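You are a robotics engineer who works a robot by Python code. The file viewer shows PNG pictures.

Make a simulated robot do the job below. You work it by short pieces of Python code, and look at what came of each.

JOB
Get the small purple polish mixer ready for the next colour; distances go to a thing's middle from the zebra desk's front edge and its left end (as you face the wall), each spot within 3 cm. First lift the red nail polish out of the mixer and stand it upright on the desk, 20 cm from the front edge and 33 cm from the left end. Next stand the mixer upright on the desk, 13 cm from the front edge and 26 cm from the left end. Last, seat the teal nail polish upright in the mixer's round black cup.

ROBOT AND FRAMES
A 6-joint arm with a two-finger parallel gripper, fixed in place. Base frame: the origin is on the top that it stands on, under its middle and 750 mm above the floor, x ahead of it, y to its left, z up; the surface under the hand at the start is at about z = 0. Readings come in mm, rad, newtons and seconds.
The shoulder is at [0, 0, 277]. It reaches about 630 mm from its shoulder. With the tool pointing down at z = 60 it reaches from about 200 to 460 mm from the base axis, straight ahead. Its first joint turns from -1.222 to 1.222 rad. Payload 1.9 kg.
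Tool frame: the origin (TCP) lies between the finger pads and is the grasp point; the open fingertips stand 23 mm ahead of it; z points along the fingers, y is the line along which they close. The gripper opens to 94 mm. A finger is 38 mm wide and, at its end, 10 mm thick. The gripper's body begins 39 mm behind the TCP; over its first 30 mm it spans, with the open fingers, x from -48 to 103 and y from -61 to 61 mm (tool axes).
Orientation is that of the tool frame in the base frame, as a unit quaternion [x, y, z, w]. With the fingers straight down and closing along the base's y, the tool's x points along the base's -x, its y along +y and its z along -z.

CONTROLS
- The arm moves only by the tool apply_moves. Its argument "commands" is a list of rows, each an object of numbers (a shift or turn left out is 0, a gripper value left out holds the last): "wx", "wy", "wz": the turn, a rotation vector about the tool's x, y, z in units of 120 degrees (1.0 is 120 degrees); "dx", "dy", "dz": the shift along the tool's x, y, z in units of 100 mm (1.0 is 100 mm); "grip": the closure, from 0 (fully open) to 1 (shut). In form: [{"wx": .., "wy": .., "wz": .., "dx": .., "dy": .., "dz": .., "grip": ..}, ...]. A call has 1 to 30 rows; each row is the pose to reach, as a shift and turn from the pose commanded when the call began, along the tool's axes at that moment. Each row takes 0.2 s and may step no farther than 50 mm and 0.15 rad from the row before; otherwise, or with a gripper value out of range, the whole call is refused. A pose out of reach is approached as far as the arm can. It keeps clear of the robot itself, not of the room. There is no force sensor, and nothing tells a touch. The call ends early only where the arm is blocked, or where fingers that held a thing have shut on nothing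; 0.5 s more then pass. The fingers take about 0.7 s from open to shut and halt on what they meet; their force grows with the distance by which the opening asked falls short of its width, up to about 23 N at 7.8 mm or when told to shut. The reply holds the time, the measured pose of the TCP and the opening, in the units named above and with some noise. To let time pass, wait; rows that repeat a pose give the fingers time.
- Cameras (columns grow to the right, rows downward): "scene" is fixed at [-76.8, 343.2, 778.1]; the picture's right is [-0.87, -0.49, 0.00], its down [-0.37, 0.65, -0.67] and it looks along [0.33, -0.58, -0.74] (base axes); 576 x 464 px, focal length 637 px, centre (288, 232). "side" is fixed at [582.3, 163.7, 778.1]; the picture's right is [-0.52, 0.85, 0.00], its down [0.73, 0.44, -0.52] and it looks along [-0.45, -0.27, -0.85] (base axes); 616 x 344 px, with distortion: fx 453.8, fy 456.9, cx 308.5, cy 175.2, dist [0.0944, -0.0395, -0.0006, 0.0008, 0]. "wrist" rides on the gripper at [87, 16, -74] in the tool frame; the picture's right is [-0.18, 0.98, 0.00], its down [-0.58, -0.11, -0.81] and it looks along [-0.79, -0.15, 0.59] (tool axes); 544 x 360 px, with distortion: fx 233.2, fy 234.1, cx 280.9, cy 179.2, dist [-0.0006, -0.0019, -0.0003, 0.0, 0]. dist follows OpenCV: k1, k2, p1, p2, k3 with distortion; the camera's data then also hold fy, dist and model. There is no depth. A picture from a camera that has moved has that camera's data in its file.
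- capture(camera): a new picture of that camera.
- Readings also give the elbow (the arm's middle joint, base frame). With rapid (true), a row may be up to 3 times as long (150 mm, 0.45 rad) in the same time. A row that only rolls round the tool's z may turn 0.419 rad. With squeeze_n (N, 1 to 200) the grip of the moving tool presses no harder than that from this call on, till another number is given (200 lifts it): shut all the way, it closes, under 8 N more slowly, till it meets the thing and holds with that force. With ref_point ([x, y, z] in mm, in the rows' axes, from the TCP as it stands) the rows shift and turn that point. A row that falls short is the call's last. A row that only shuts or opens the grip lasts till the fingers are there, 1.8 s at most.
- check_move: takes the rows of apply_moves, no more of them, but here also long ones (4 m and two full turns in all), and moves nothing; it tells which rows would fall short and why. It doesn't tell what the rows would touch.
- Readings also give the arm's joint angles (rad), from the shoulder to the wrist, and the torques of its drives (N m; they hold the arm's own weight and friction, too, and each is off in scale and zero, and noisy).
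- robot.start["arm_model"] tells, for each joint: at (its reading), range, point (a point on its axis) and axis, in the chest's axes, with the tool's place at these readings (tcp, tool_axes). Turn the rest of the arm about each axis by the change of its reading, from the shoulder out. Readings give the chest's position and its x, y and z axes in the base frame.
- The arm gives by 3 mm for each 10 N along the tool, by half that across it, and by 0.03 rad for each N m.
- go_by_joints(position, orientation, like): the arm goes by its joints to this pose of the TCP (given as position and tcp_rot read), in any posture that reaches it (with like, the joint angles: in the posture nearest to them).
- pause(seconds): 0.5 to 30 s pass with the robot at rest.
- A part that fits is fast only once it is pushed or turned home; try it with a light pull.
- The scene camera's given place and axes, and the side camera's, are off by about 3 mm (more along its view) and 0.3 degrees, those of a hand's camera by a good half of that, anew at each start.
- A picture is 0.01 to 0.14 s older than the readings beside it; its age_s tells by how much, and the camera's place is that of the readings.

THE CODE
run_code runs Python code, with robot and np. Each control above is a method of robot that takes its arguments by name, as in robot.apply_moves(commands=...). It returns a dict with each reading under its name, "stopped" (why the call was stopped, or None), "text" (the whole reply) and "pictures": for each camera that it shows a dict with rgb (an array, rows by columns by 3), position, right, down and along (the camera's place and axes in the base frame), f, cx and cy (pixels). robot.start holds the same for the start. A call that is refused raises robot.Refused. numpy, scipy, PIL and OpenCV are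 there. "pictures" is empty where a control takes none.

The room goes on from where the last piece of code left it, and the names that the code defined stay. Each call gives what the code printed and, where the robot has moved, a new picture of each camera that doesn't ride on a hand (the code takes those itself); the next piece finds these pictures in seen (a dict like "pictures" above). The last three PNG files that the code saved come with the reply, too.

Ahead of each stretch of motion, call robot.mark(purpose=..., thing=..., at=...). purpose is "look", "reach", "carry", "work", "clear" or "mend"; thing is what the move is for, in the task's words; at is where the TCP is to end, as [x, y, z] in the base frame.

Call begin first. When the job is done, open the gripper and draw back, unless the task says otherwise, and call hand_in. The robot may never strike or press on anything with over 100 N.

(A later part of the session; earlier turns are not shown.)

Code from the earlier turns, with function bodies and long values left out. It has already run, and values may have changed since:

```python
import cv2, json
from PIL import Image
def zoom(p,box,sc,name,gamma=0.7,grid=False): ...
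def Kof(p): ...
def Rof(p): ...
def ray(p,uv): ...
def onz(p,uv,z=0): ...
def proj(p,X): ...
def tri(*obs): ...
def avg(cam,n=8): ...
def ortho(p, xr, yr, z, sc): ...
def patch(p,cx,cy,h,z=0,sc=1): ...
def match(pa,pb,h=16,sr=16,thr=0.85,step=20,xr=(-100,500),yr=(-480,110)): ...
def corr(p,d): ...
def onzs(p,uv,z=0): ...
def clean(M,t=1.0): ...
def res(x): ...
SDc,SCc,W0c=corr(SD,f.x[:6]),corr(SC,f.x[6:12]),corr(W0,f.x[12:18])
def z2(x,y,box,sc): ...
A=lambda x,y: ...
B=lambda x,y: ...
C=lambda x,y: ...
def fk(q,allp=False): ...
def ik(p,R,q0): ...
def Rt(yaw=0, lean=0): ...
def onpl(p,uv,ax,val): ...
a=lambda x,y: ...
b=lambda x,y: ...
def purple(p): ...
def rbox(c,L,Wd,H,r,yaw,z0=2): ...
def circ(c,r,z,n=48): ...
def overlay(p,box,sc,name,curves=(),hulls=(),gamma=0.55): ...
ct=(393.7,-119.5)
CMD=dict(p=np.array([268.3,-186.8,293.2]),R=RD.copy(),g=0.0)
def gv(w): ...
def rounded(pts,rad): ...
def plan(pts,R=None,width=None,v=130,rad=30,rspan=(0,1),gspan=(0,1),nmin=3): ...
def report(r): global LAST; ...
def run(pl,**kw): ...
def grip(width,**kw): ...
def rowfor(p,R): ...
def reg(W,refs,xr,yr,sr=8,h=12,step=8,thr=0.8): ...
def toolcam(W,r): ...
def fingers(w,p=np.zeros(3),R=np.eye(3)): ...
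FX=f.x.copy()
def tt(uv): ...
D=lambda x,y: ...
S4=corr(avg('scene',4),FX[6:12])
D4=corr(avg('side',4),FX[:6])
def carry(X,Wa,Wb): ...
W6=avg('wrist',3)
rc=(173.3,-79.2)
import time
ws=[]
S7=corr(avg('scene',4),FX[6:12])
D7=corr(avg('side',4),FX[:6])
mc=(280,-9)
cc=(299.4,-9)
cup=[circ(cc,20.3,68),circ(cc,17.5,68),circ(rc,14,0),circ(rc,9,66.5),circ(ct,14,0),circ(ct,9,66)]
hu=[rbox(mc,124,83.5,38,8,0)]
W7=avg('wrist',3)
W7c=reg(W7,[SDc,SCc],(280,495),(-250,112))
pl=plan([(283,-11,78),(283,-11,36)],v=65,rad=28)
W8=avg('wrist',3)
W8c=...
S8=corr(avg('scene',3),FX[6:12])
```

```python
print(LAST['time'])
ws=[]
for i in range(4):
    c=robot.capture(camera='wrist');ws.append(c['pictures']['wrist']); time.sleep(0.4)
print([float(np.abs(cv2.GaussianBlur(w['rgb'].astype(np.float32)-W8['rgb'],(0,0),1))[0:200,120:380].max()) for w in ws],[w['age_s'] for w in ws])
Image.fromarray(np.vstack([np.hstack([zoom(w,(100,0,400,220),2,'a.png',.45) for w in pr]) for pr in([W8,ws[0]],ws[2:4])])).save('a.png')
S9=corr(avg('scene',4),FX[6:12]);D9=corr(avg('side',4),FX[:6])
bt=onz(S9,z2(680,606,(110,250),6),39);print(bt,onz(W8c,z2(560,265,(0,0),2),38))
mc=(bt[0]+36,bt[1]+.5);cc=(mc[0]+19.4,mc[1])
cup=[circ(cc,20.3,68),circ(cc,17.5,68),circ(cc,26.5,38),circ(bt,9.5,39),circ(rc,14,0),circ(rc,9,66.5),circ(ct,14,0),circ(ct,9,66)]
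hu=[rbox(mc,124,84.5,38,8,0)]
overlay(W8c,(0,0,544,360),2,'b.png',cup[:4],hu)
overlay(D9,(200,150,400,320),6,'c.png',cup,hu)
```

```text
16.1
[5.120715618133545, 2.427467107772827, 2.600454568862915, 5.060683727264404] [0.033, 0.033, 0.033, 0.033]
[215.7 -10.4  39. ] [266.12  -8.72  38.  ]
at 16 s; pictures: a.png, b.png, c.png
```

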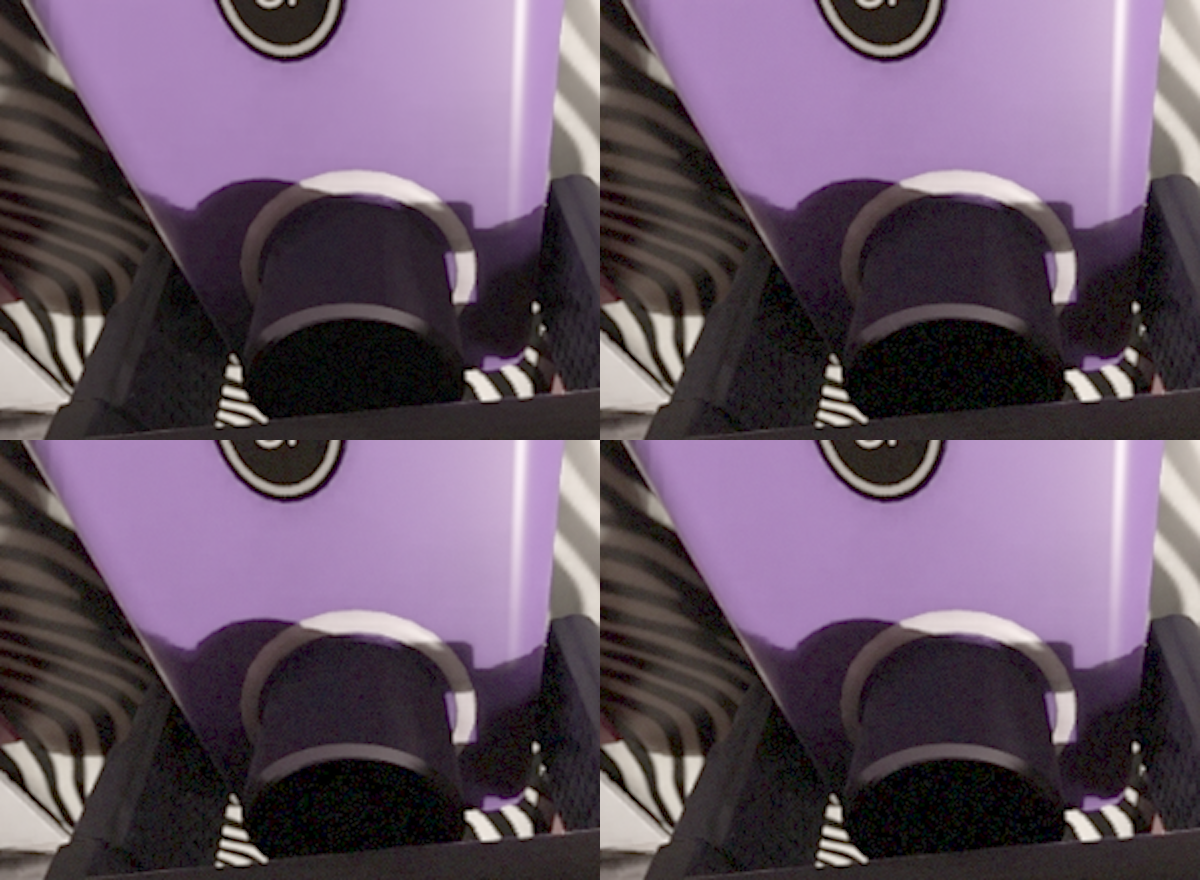

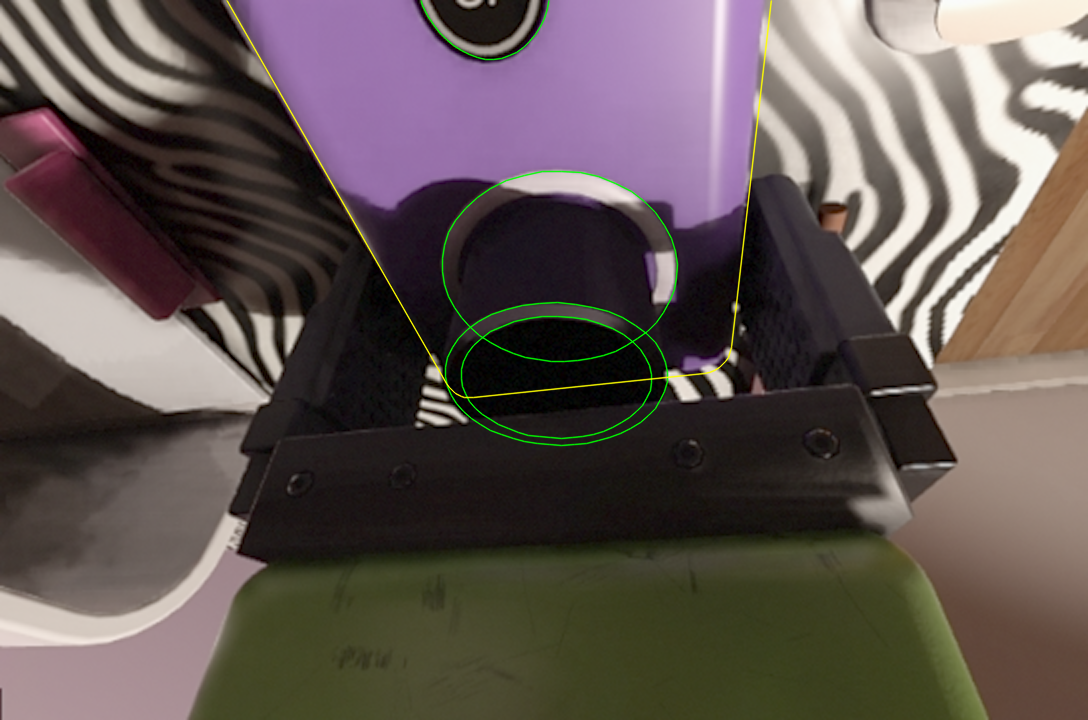

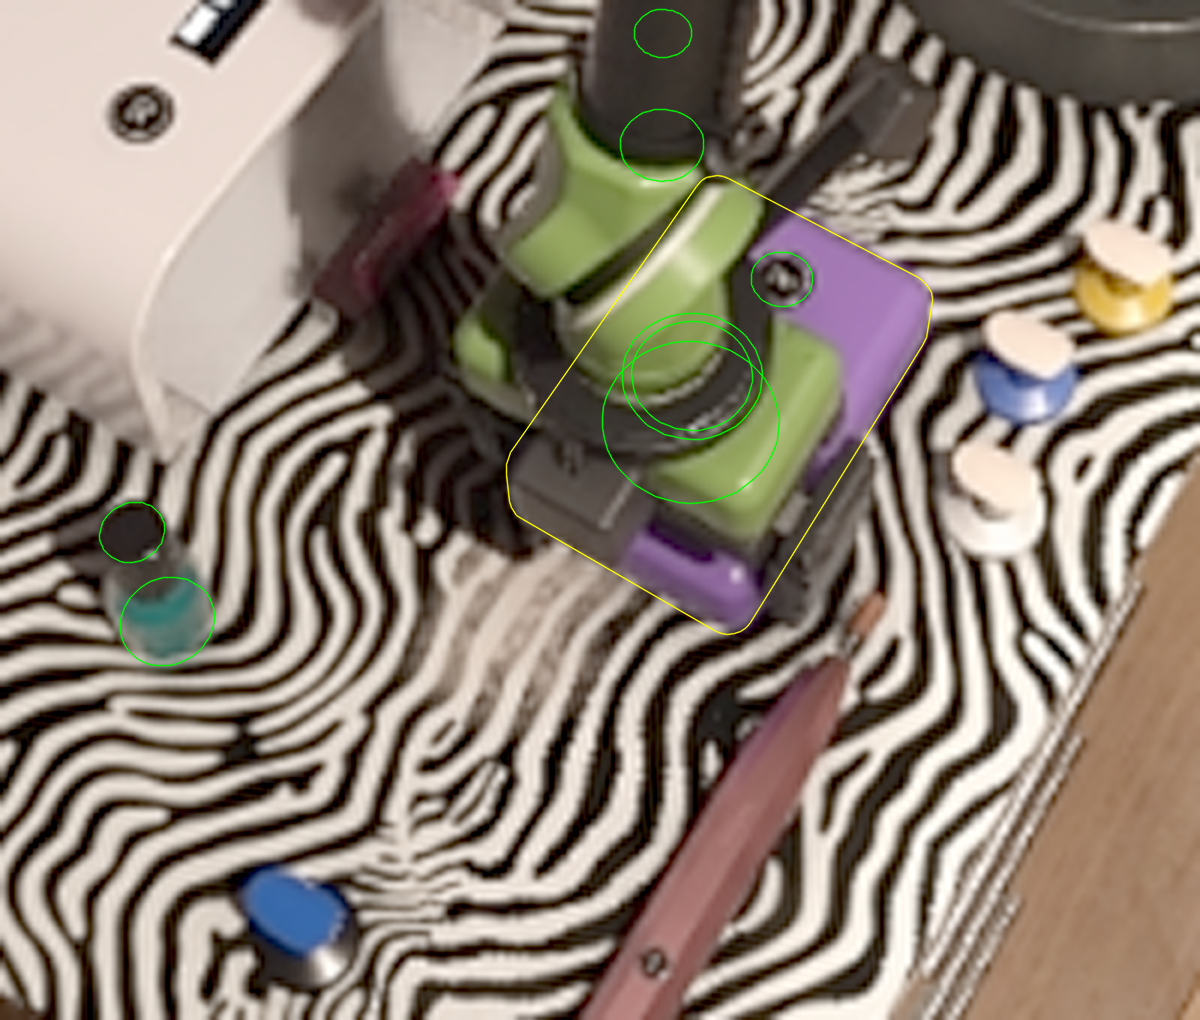

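```python
robot.mark(purpose='look',thing='purple polish mixer',at=[283,-11,36])
r=robot.pause(seconds=1.0);report(r);print(r['time'])
W10=avg('wrist',3)
print(float(np.abs(cv2.GaussianBlur(W10['rgb']-W8['rgb'],(0,0),1))[0:200,120:380].max()))
S10=corr(avg('scene',4),FX[6:12]);D10=corr(avg('side',4),FX[:6])
Image.fromarray(np.hstack([zoom(w,(100,0,400,220),2,'a.png',.45) for w in (W8,W10)])).save('a.png')
Image.fromarray(np.vstack([ortho(p,(150,530),(-90,60),0,3) for p in(D4,D10)])).save('b.png')
overlay(S10,(80,250,300,410),5,'c.png',cup,hu)
```

```text
stopped None pos [283.1, -11.6, 36.9] err [ 0.1 -0.6  0.9] roterr deg [ 0.13 -0.16  0.22] w 92.2
q [0.038, 1.007, 0.0, 1.906, -0.105, 0.384, -0.131] tau [0.16, -6.89, -0.3, -1.25, -0.02, 0.13, -0.02] chest [1.2, 0.2, 276.1] fk [282.9  -11.14  36.38]
17.1
16.820341110229492
at 17 s; pictures: scene, side, a.png, b.png, c.png
```

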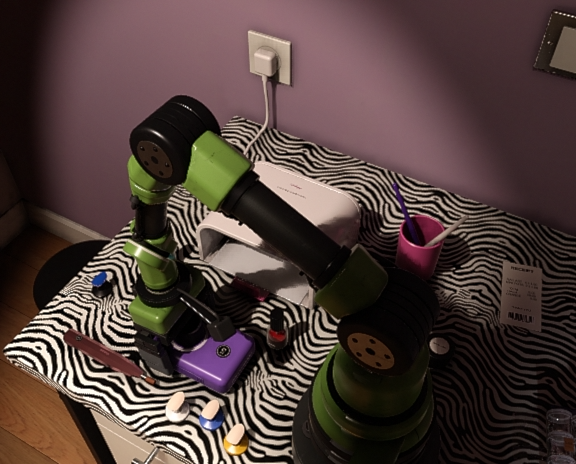

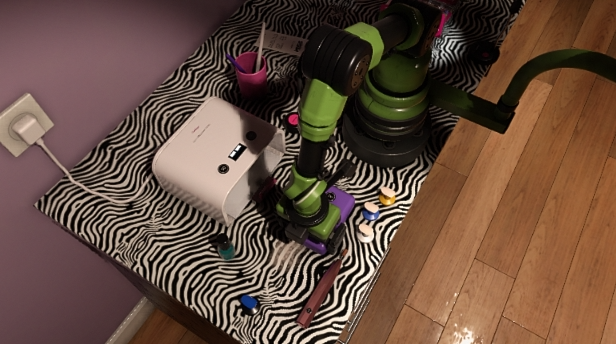

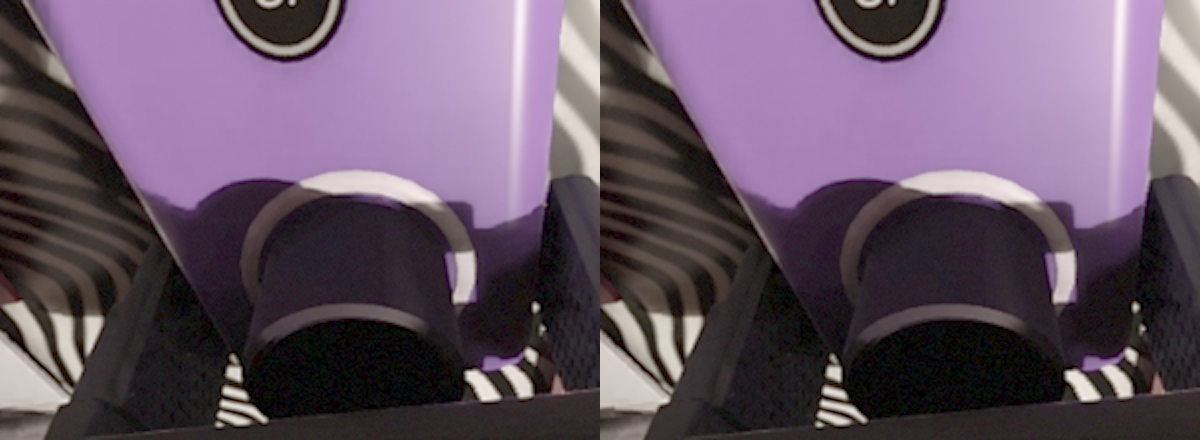

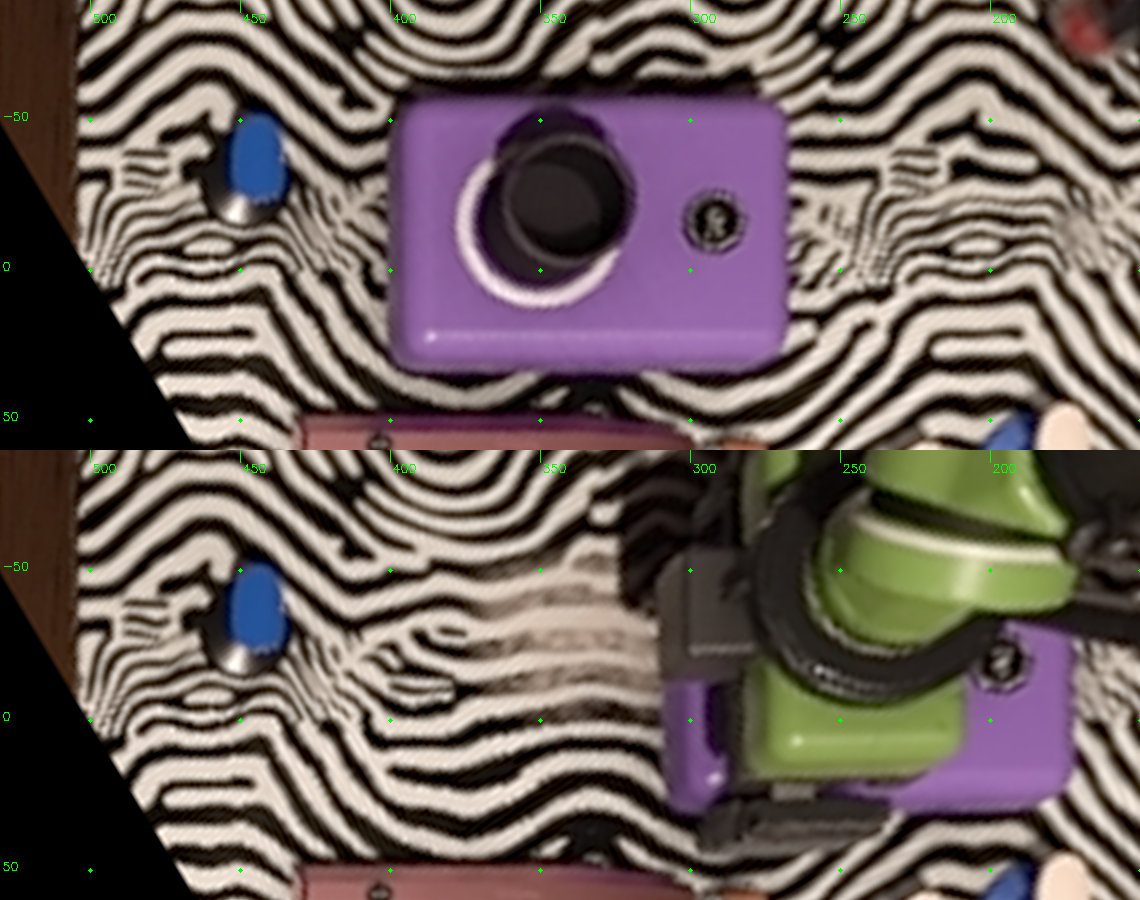

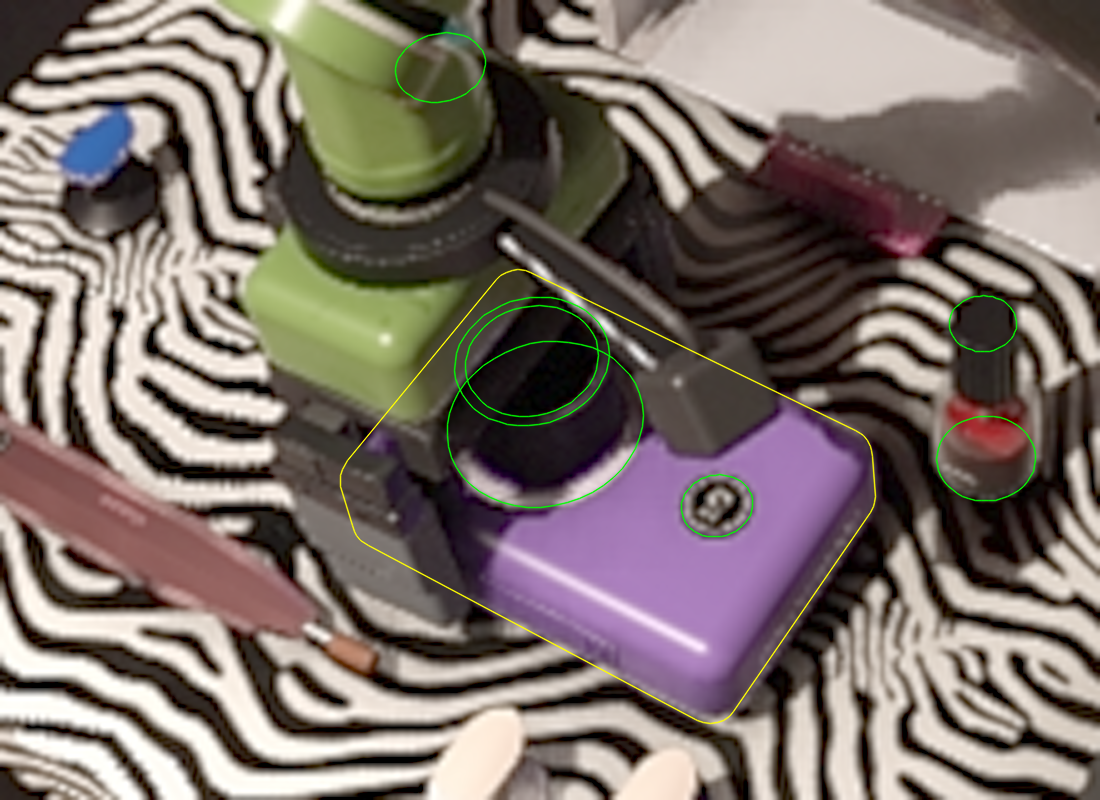

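```python
robot.mark(purpose='reach',thing='teal nail polish',at=[393.5,-121.5,60])
pl=plan([(285,-11,118),(393.5,-121.5,128),(393.5,-121.5,100)],None,46,v=110,rad=(40,25),gspan=(0.42,.9))
print(robot.check_move(commands=pl['rows'])['text']);print(np.c_[pl['W'],[94*(1-x['grip']) for x in pl['rows']]])
r=run(pl)
W11=avg('wrist',3)
W11c=reg(W11,[SDc,SCc,D10],(330,495),(-330,112))
print(W11c['position']-CMD['p']-CMD['R']@[87,15,-74])
S11=corr(avg('scene',4),FX[6:12]);D11=corr(avg('side',4),FX[:6])
overlay(W11c,(0,0,544,360),2,'a.png',cup[-2:])
overlay(S11,(135,280,300,405),7,'b.png',cup,hu)
overlay(D11,(260,140,400,270),7,'c.png',cup,hu)
```

```text
every row is in reach
[[ 283.24  -11.     45.7    92.  ]
 [ 283.65  -11.     62.74   92.  ]
 [ 284.48  -11.28   85.47   92.  ]
 [ 292.34  -18.71  109.47   92.  ]
 [ 311.08  -37.57  120.33   90.31]
 [ 332.13  -59.    122.34   78.36]
 [ 352.61  -79.85  124.23   66.73]
 [ 371.37  -98.96  125.96   56.07]
 [ 386.97 -114.85  123.59   47.04]
 [ 393.12 -121.12  109.67   46.  ]
 [ 393.5  -121.5   100.     46.  ]]
stopped None pos [394.3, -122.6, 98.0] err [ 0.8 -1.1 -2. ] roterr deg [-0.24 -0.04 -0.22] w 46.3
q [0.288, 1.157, 0.0, 1.002, -0.391, 1.272, -0.621] tau [-0.06, -9.14, -0.42, -2.93, 0.06, 0.04, 0.02] chest [1.2, 0.2, 276.1] fk [ 392.79 -122.05  100.11]
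reg 782 [1.71 1.3  2.91] [ 0.12 -0.   -0.04] 0.2001553034549063
[0.2  1.5  2.62]
at 20 s; pictures: scene, side, a.png, b.png, c.png
```

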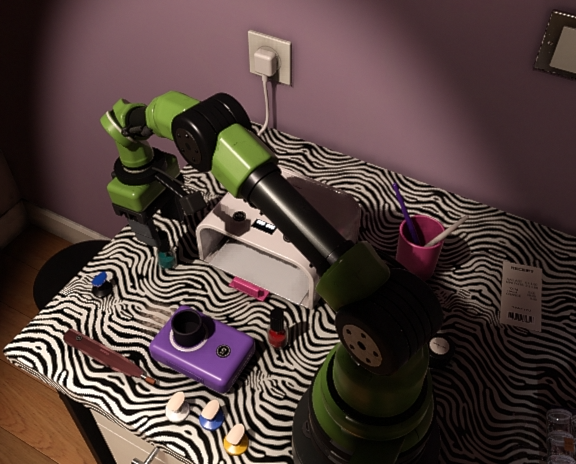

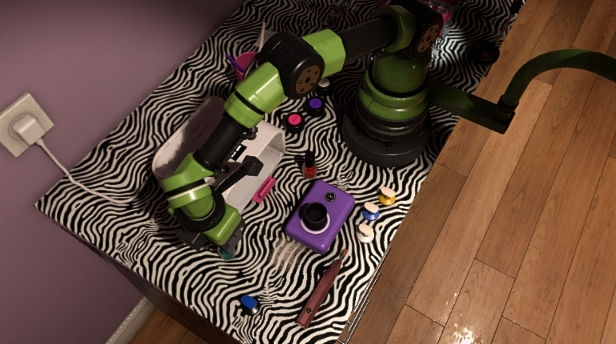

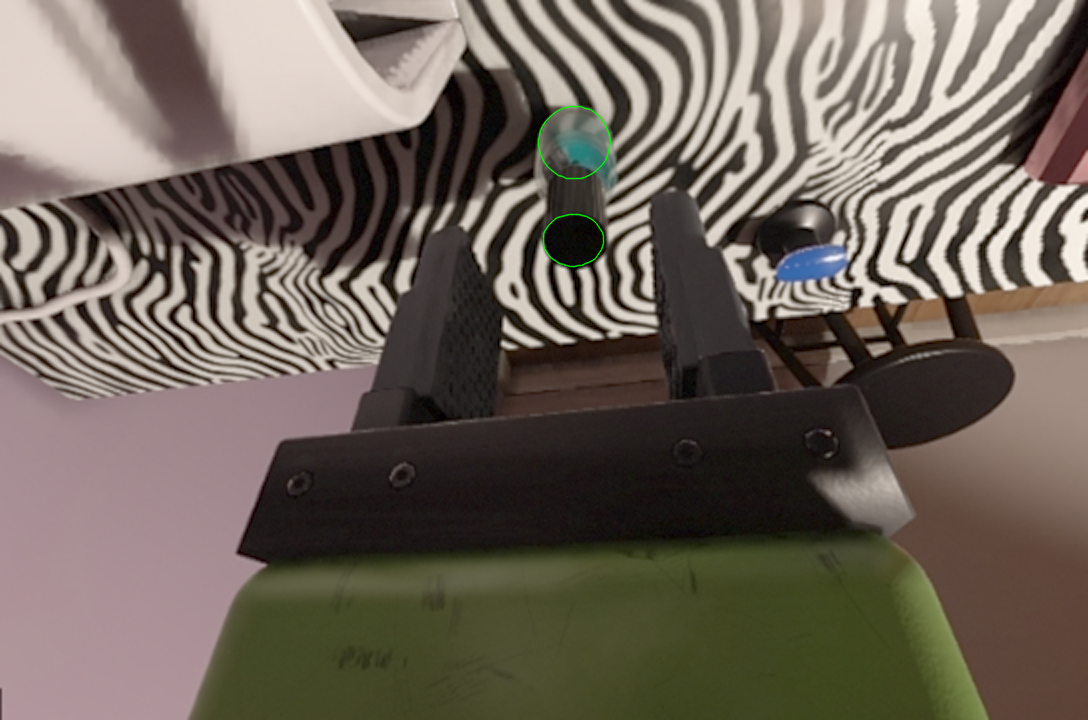

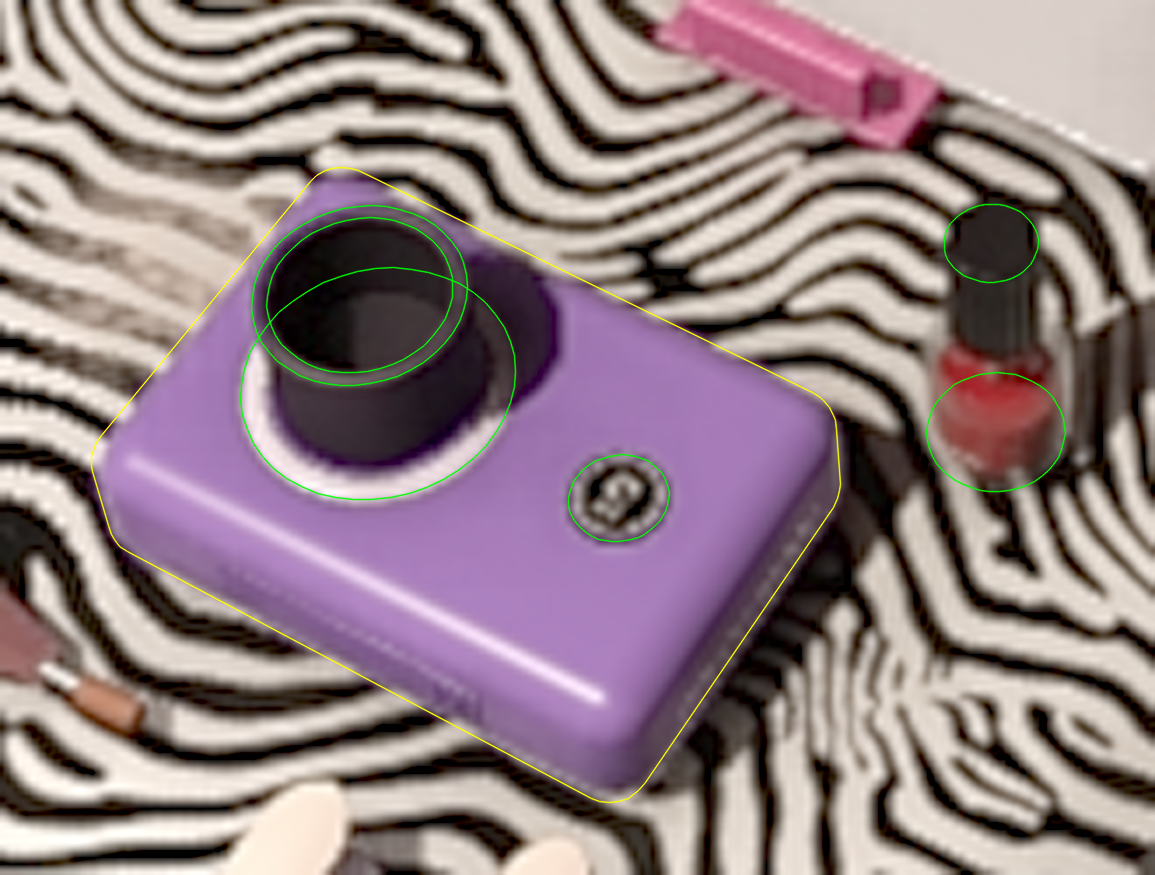

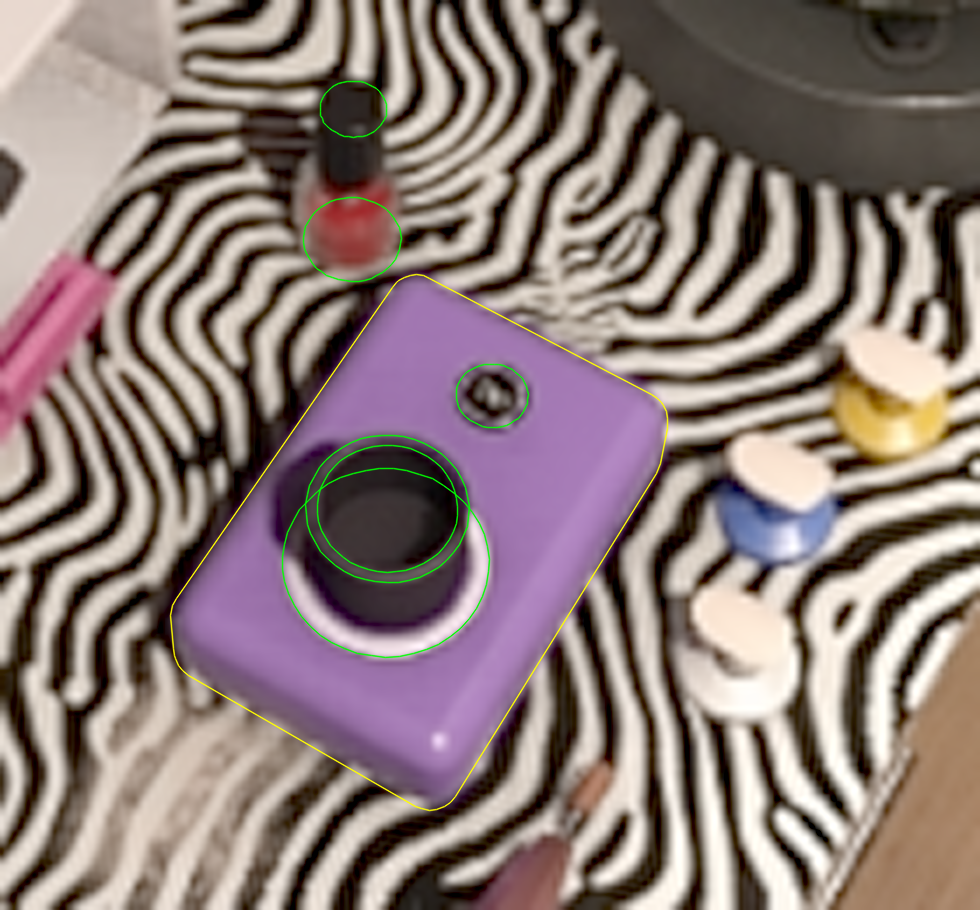

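```python
robot.mark(purpose='reach',thing='teal nail polish',at=[394.3,-121.1,60])
run(plan([(394.3,-121.1,60)],v=55))
Wt=robot.capture(camera='wrist')['pictures']['wrist']
r=grip(0,squeeze_n=15)
W12=avg('wrist',3)
W12c=reg(W12,[SDc,SCc,D10],(330,495),(-330,112))
print(W12c['position']-CMD['p']-CMD['R']@[87,15,-74])
overlay(W12c,(0,0,544,360),2,'a.png',cup[-2:])
Image.fromarray(np.hstack([zoom(W,(235,70,335,200),5,'b.png',.45) for W in(Wt,W12)])).save('b.png')
```

```text
stopped None pos [394.2, -121.5, 60.9] err [-0.1 -0.4  0.9] roterr deg [-0.24 -0.16 -0.22] w 46.3
q [0.286, 1.265, 0.0, 0.962, -0.363, 1.189, -0.588] tau [0.01, -8.65, -0.21, -3.17, 0.07, 0.02, 0.03] chest [1.2, 0.2, 276.1] fk [ 393.7  -121.19   61.01]
stopped None pos [394.2, -121.5, 60.5] err [-0.1 -0.4  0.5] roterr deg [-0.24 -0.16 -0.22] w 18.4
q [0.286, 1.267, 0.0, 0.962, -0.363, 1.187, -0.586] tau [0.33, -8.94, -0.4, -3.1, -0.02, 0.09, -0.01] chest [1.2, 0.2, 276.1] fk [ 393.52 -121.23   60.16]
reg 742 [-0.17  0.97  3.11] [ 0.02 -0.17 -0.13] 0.23039444278262436
[0.31 2.17 2.83]
at 22 s; pictures: scene, side, a.png, b.png
```

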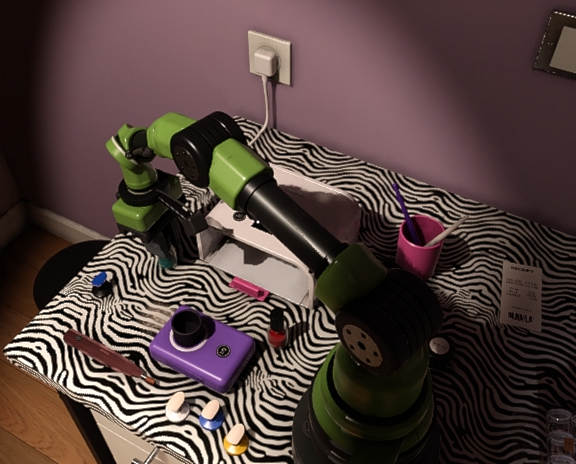

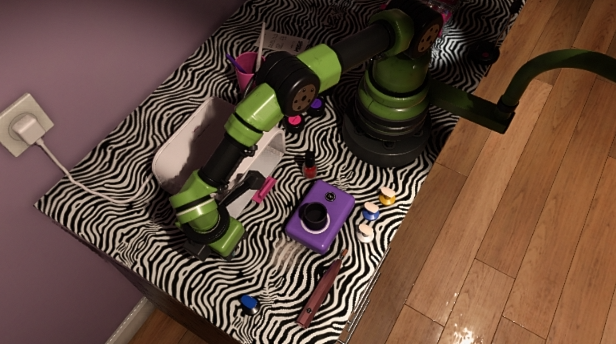

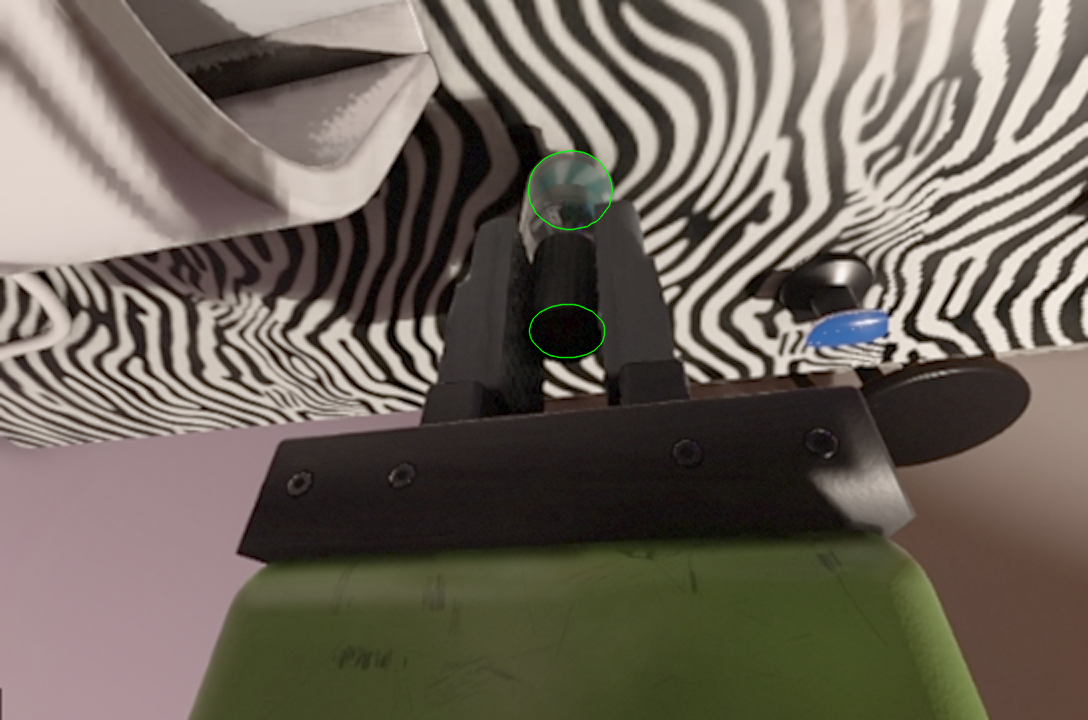

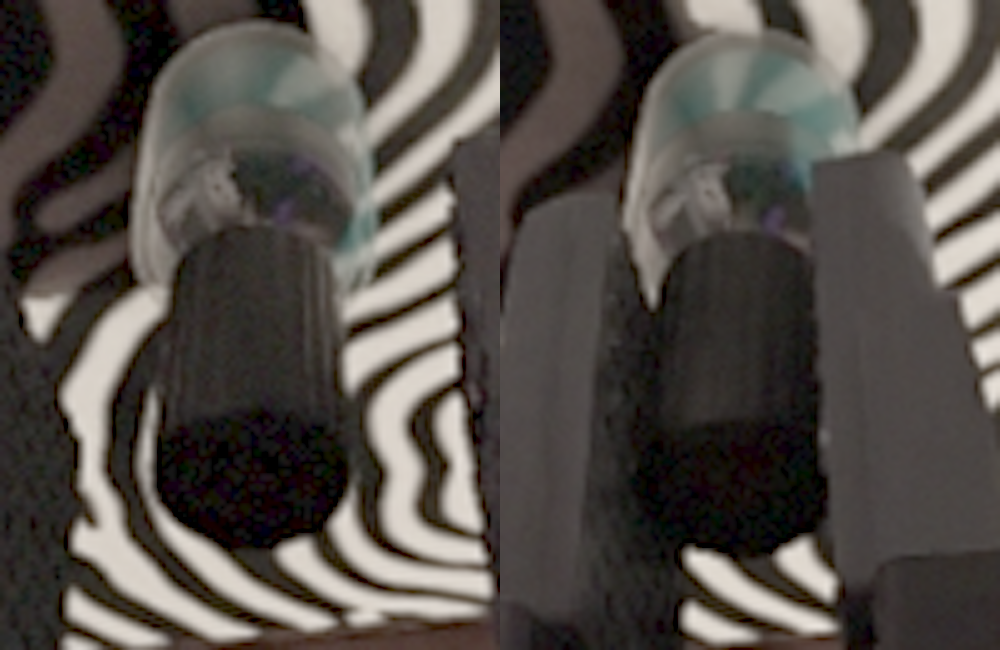

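```python
robot.mark(purpose='carry',thing='teal nail polish',at=[271.2,-11.6,102.5])
pl=plan([(392,-117,160),(271.2,-11.6,163),(271.2,-11.6,138)],v=105,rad=(45,24))
print(robot.check_move(commands=pl['rows'])['text']);print(pl['W'])
r=run(pl)
W13=avg('wrist',3)
W13c=reg(W13,[SDc,SCc,D11,S11],(200,480),(-145,112),h=10,step=7)
print(W13c['position']-CMD['p']-CMD['R']@[87,15,-74])
print('bottom',carry([*ct,0],W12c,W13c),'top',carry([*ct,66],W12c,W13c),'cup',cc)
S13=corr(avg('scene',4),FX[6:12])
c13=[carry(circ(ct,14,0),W12c,W13c)]+cup[:4]
overlay(W13c,(190,0,380,190),5,'a.png',c13,gamma=.45)
overlay(S13,(140,260,270,400),7,'b.png',c13,hu)
```

```text
every row is in reach
[[ 394.11 -120.76   68.29]
 [ 393.78 -120.18   82.44]
 [ 393.35 -119.4   101.39]
 [ 392.45 -118.15  124.02]
 [ 385.16 -111.31  146.97]
 [ 367.73  -95.85  159.53]
 [ 347.08  -77.81  161.12]
 [ 326.76  -60.08  161.62]
 [ 307.65  -43.4   162.09]
 [ 290.55  -28.48  162.52]
 [ 276.92  -16.59  158.24]
 [ 271.7   -12.04  146.26]
 [ 271.2   -11.6   138.  ]]
stopped None pos [269.3, -10.7, 138.6] err [-1.9  0.9  0.6] roterr deg [ 0.11 -0.04 -0.01] w 18.4
q [0.04, 0.628, 0.0, 2.023, -0.182, 0.693, -0.215] tau [-0.02, -5.93, -0.4, -1.95, 0.09, 0.07, 0.0] chest [1.2, 0.2, 276.1] fk [269.96 -11.07 138.06]
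reg 779 [1.66 0.19 3.86] [-0.05 -0.1  -0.03] 0.3037596125652974
[0.04 1.89 2.97]
bottom [269.69  -9.32  77.71] top [269.99  -9.73 143.71] cup (np.float64(271.09512129004673), np.float64(-9.895672243266574))
at 25 s; pictures: scene, side, a.png, b.png
```

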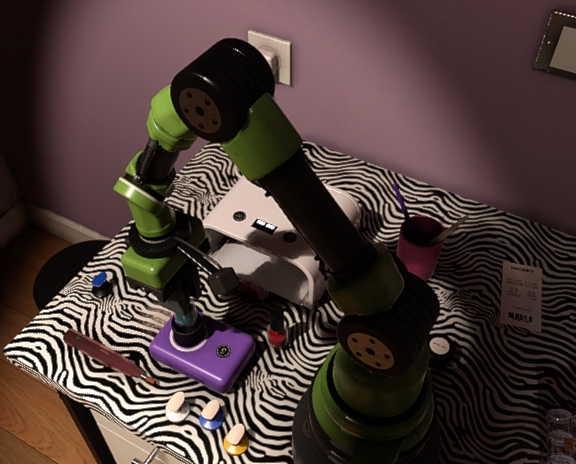

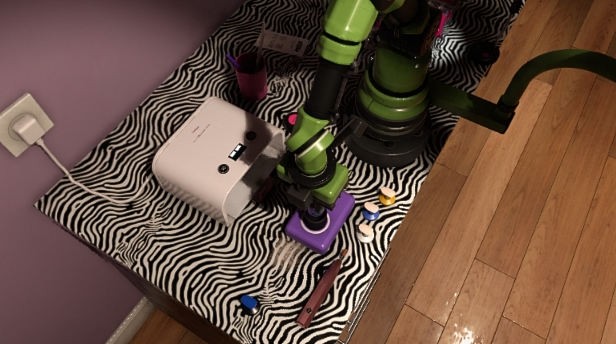

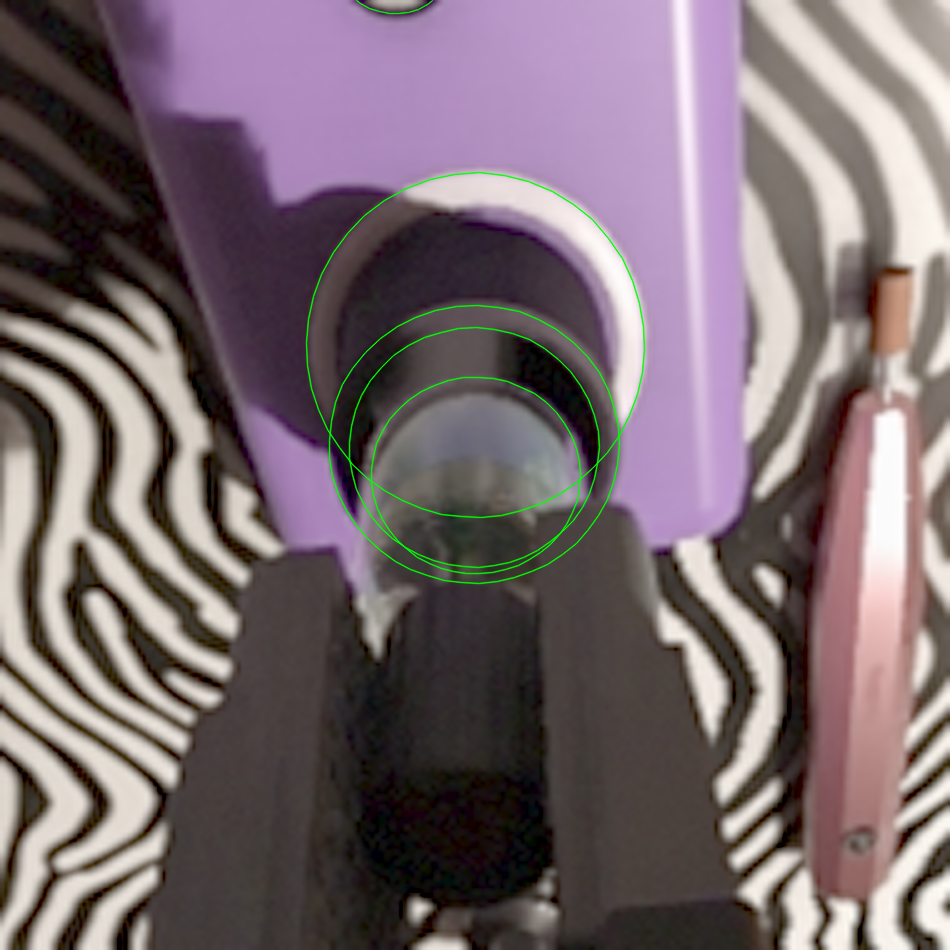

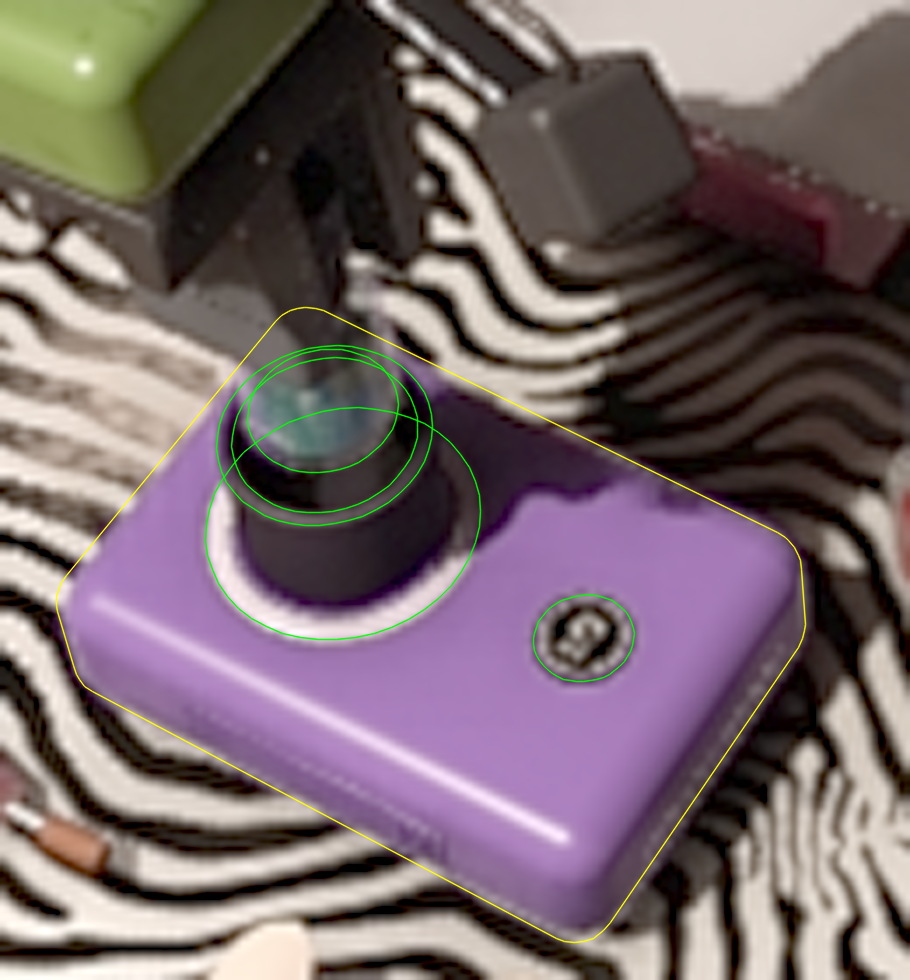

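```python
robot.mark(purpose='carry',thing='teal nail polish',at=[271.3,-11.8,102.6])
r=run(plan([(271.3,-11.8,102.6)],v=30))
W14=avg('wrist',3)
W14c=reg(W14,[SDc,SCc,D11,S11],(200,480),(-145,112),h=10,step=7)
print(W14c['position']-CMD['p']-CMD['R']@[87,15,-74])
print('bottom',carry([*ct,0],W12c,W14c),'top',carry([*ct,66],W12c,W14c),'cup',cc)
S14=corr(avg('scene',4),FX[6:12])
overlay(W14c,(190,0,380,190),5,'a.png',cup[:4]+[circ(cc,9,110)],gamma=.45)
overlay(S14,(140,260,270,400),7,'b.png',cup[2:4],hu)
Image.fromarray(np.hstack([zoom(W,(235,70,335,200),5,'c.png',.45) for W in(W13,W14)])).save('c.png')
```

```text
stopped None pos [270.8, -11.8, 102.8] err [-0.5  0.   0.2] roterr deg [ 0.11  0.07 -0.01] w 18.4
q [0.042, 0.749, 0.0, 2.023, -0.145, 0.552, -0.176] tau [0.04, -5.98, -0.47, -1.44, -0.07, 0.13, 0.01] chest [1.2, 0.2, 276.1] fk [271.03 -11.67 103.12]
reg 688 [ 0.66 -0.26  3.59] [ 0.12 -0.17 -0.07] 0.3203683630622095
[1.05 1.44 3.4 ]
bottom [270.83  -9.83  42.73] top [271.11 -10.3  108.73] cup (np.float64(271.09512129004673), np.float64(-9.895672243266574))
at 27 s; pictures: scene, side, a.png, b.png, c.png
```

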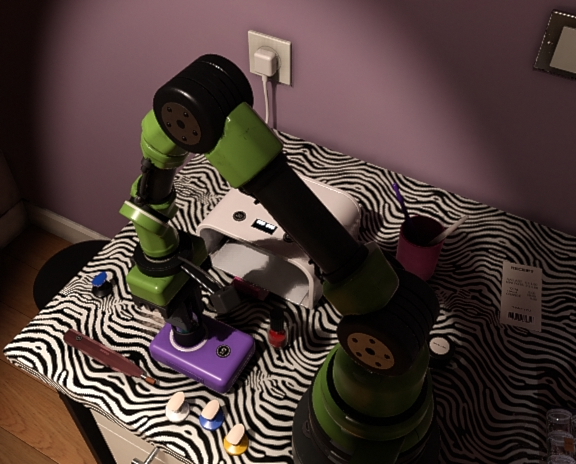

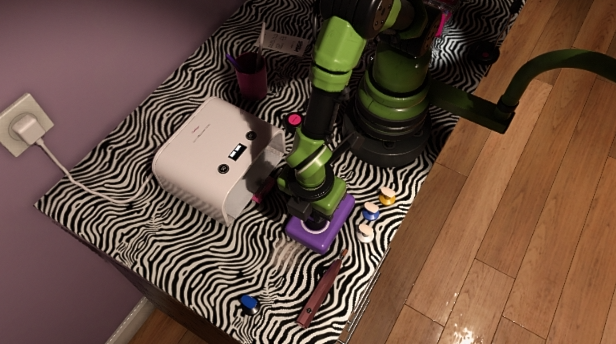

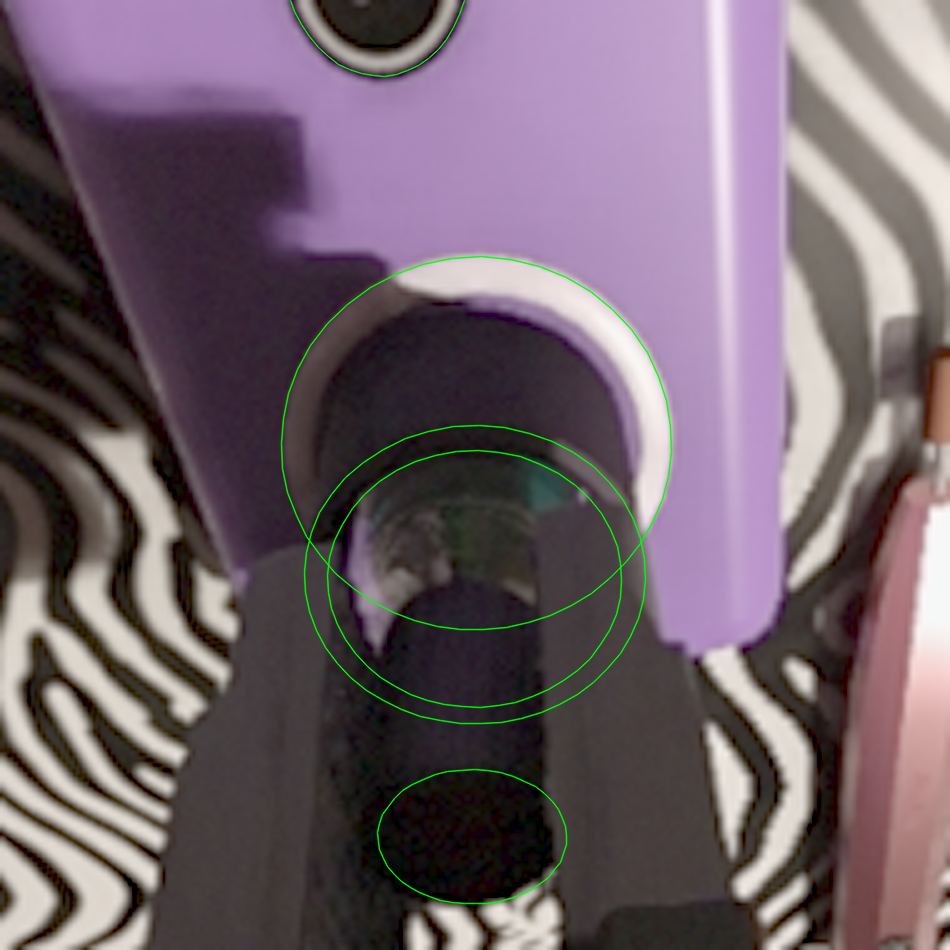

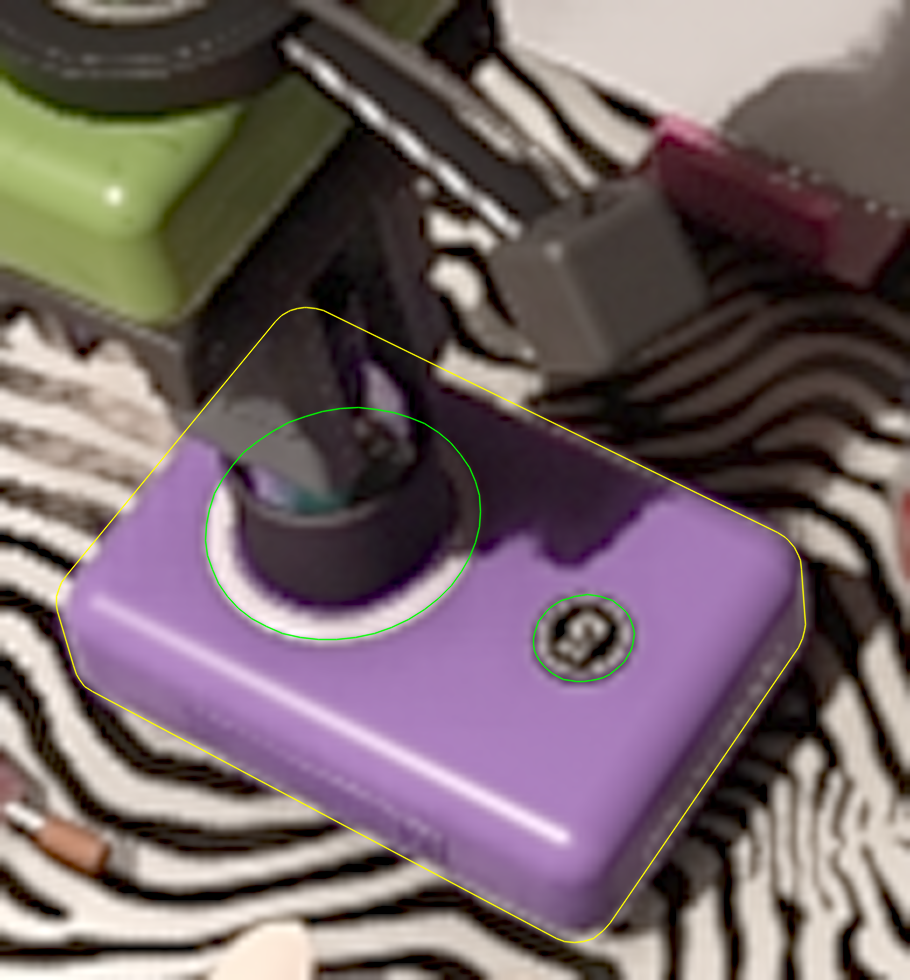

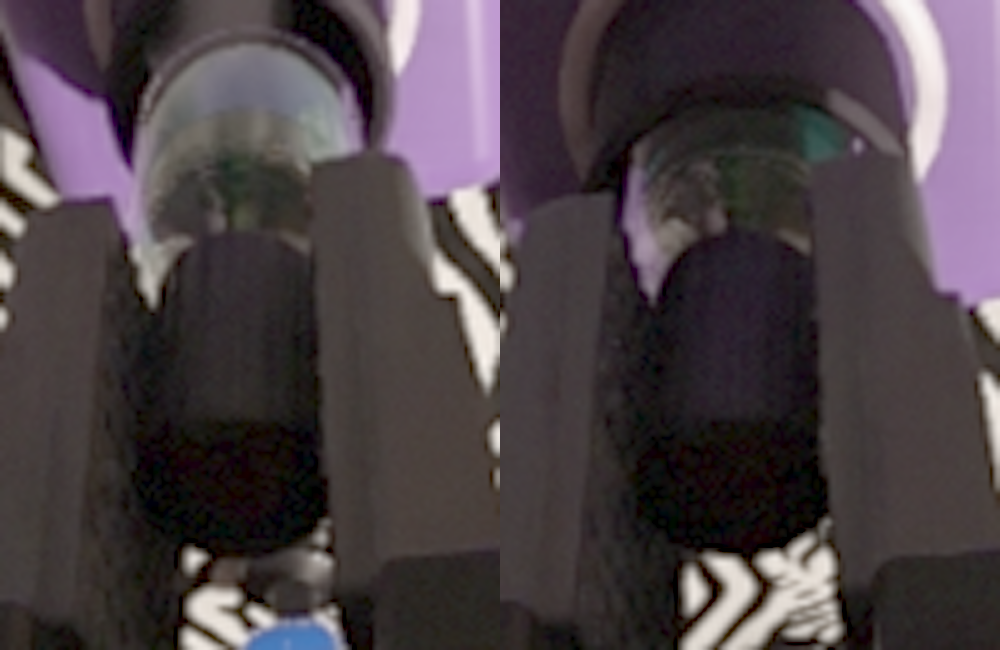

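```python
robot.mark(purpose='clear',thing='teal nail polish',at=[285,-110,230])
grip(50)
pl=plan([(273,-11.8,190),(285,-110,230)],None,94,v=115,rad=35,gspan=(0.1,.6))
r=run(pl)
S15=corr(avg('scene',4),FX[6:12]);D15=corr(avg('side',4),FX[:6])
cf=[circ(cc,20.3,68),circ(cc,9,110),circ(bt,9.5,39),circ(rc,14,0),circ(rc,9,66.5)]
overlay(S15,(135,270,300,405),7,'a.png',cf,hu)
overlay(D15,(260,140,400,270),7,'b.png',cf,hu)
Image.fromarray(np.vstack([zoom(p,(130,30,430,340),2,'c.png',.6) for p in(SDc,D15)])).save('c.png')
for n,c in(('red',rc),('mixer',mc)): print(n,'from front',round(121-c[1]),'from left',round(503.5-c[0]))
```

```text
stopped None pos [271.1, -12.7, 102.8] err [-0.2 -0.9  0.2] roterr deg [ 0.11  0.07 -0.01] w 49.5
q [0.042, 0.752, 0.0, 2.023, -0.145, 0.548, -0.175] tau [0.22, -6.39, -0.31, -1.87, 0.01, 0.12, -0.02] chest [1.2, 0.2, 276.1] fk [271.07 -11.75 102.24]
stopped None pos [284.6, -109.3, 228.1] err [-0.4  0.7 -1.9] roterr deg [ 0.11 -0.16 -0.01] w 91.6
q [0.349, 0.487, 0.0, 1.703, -0.377, 1.234, -0.67] tau [0.2, -5.83, -0.38, -3.03, -0.12, 0.0, 0.05] chest [1.2, 0.2, 276.1] fk [ 284.63 -109.1   229.5 ]
red from front 200 from left 330
mixer from front 131 from left 252
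at 30 s; pictures: scene, side, a.png, b.png, c.png
```

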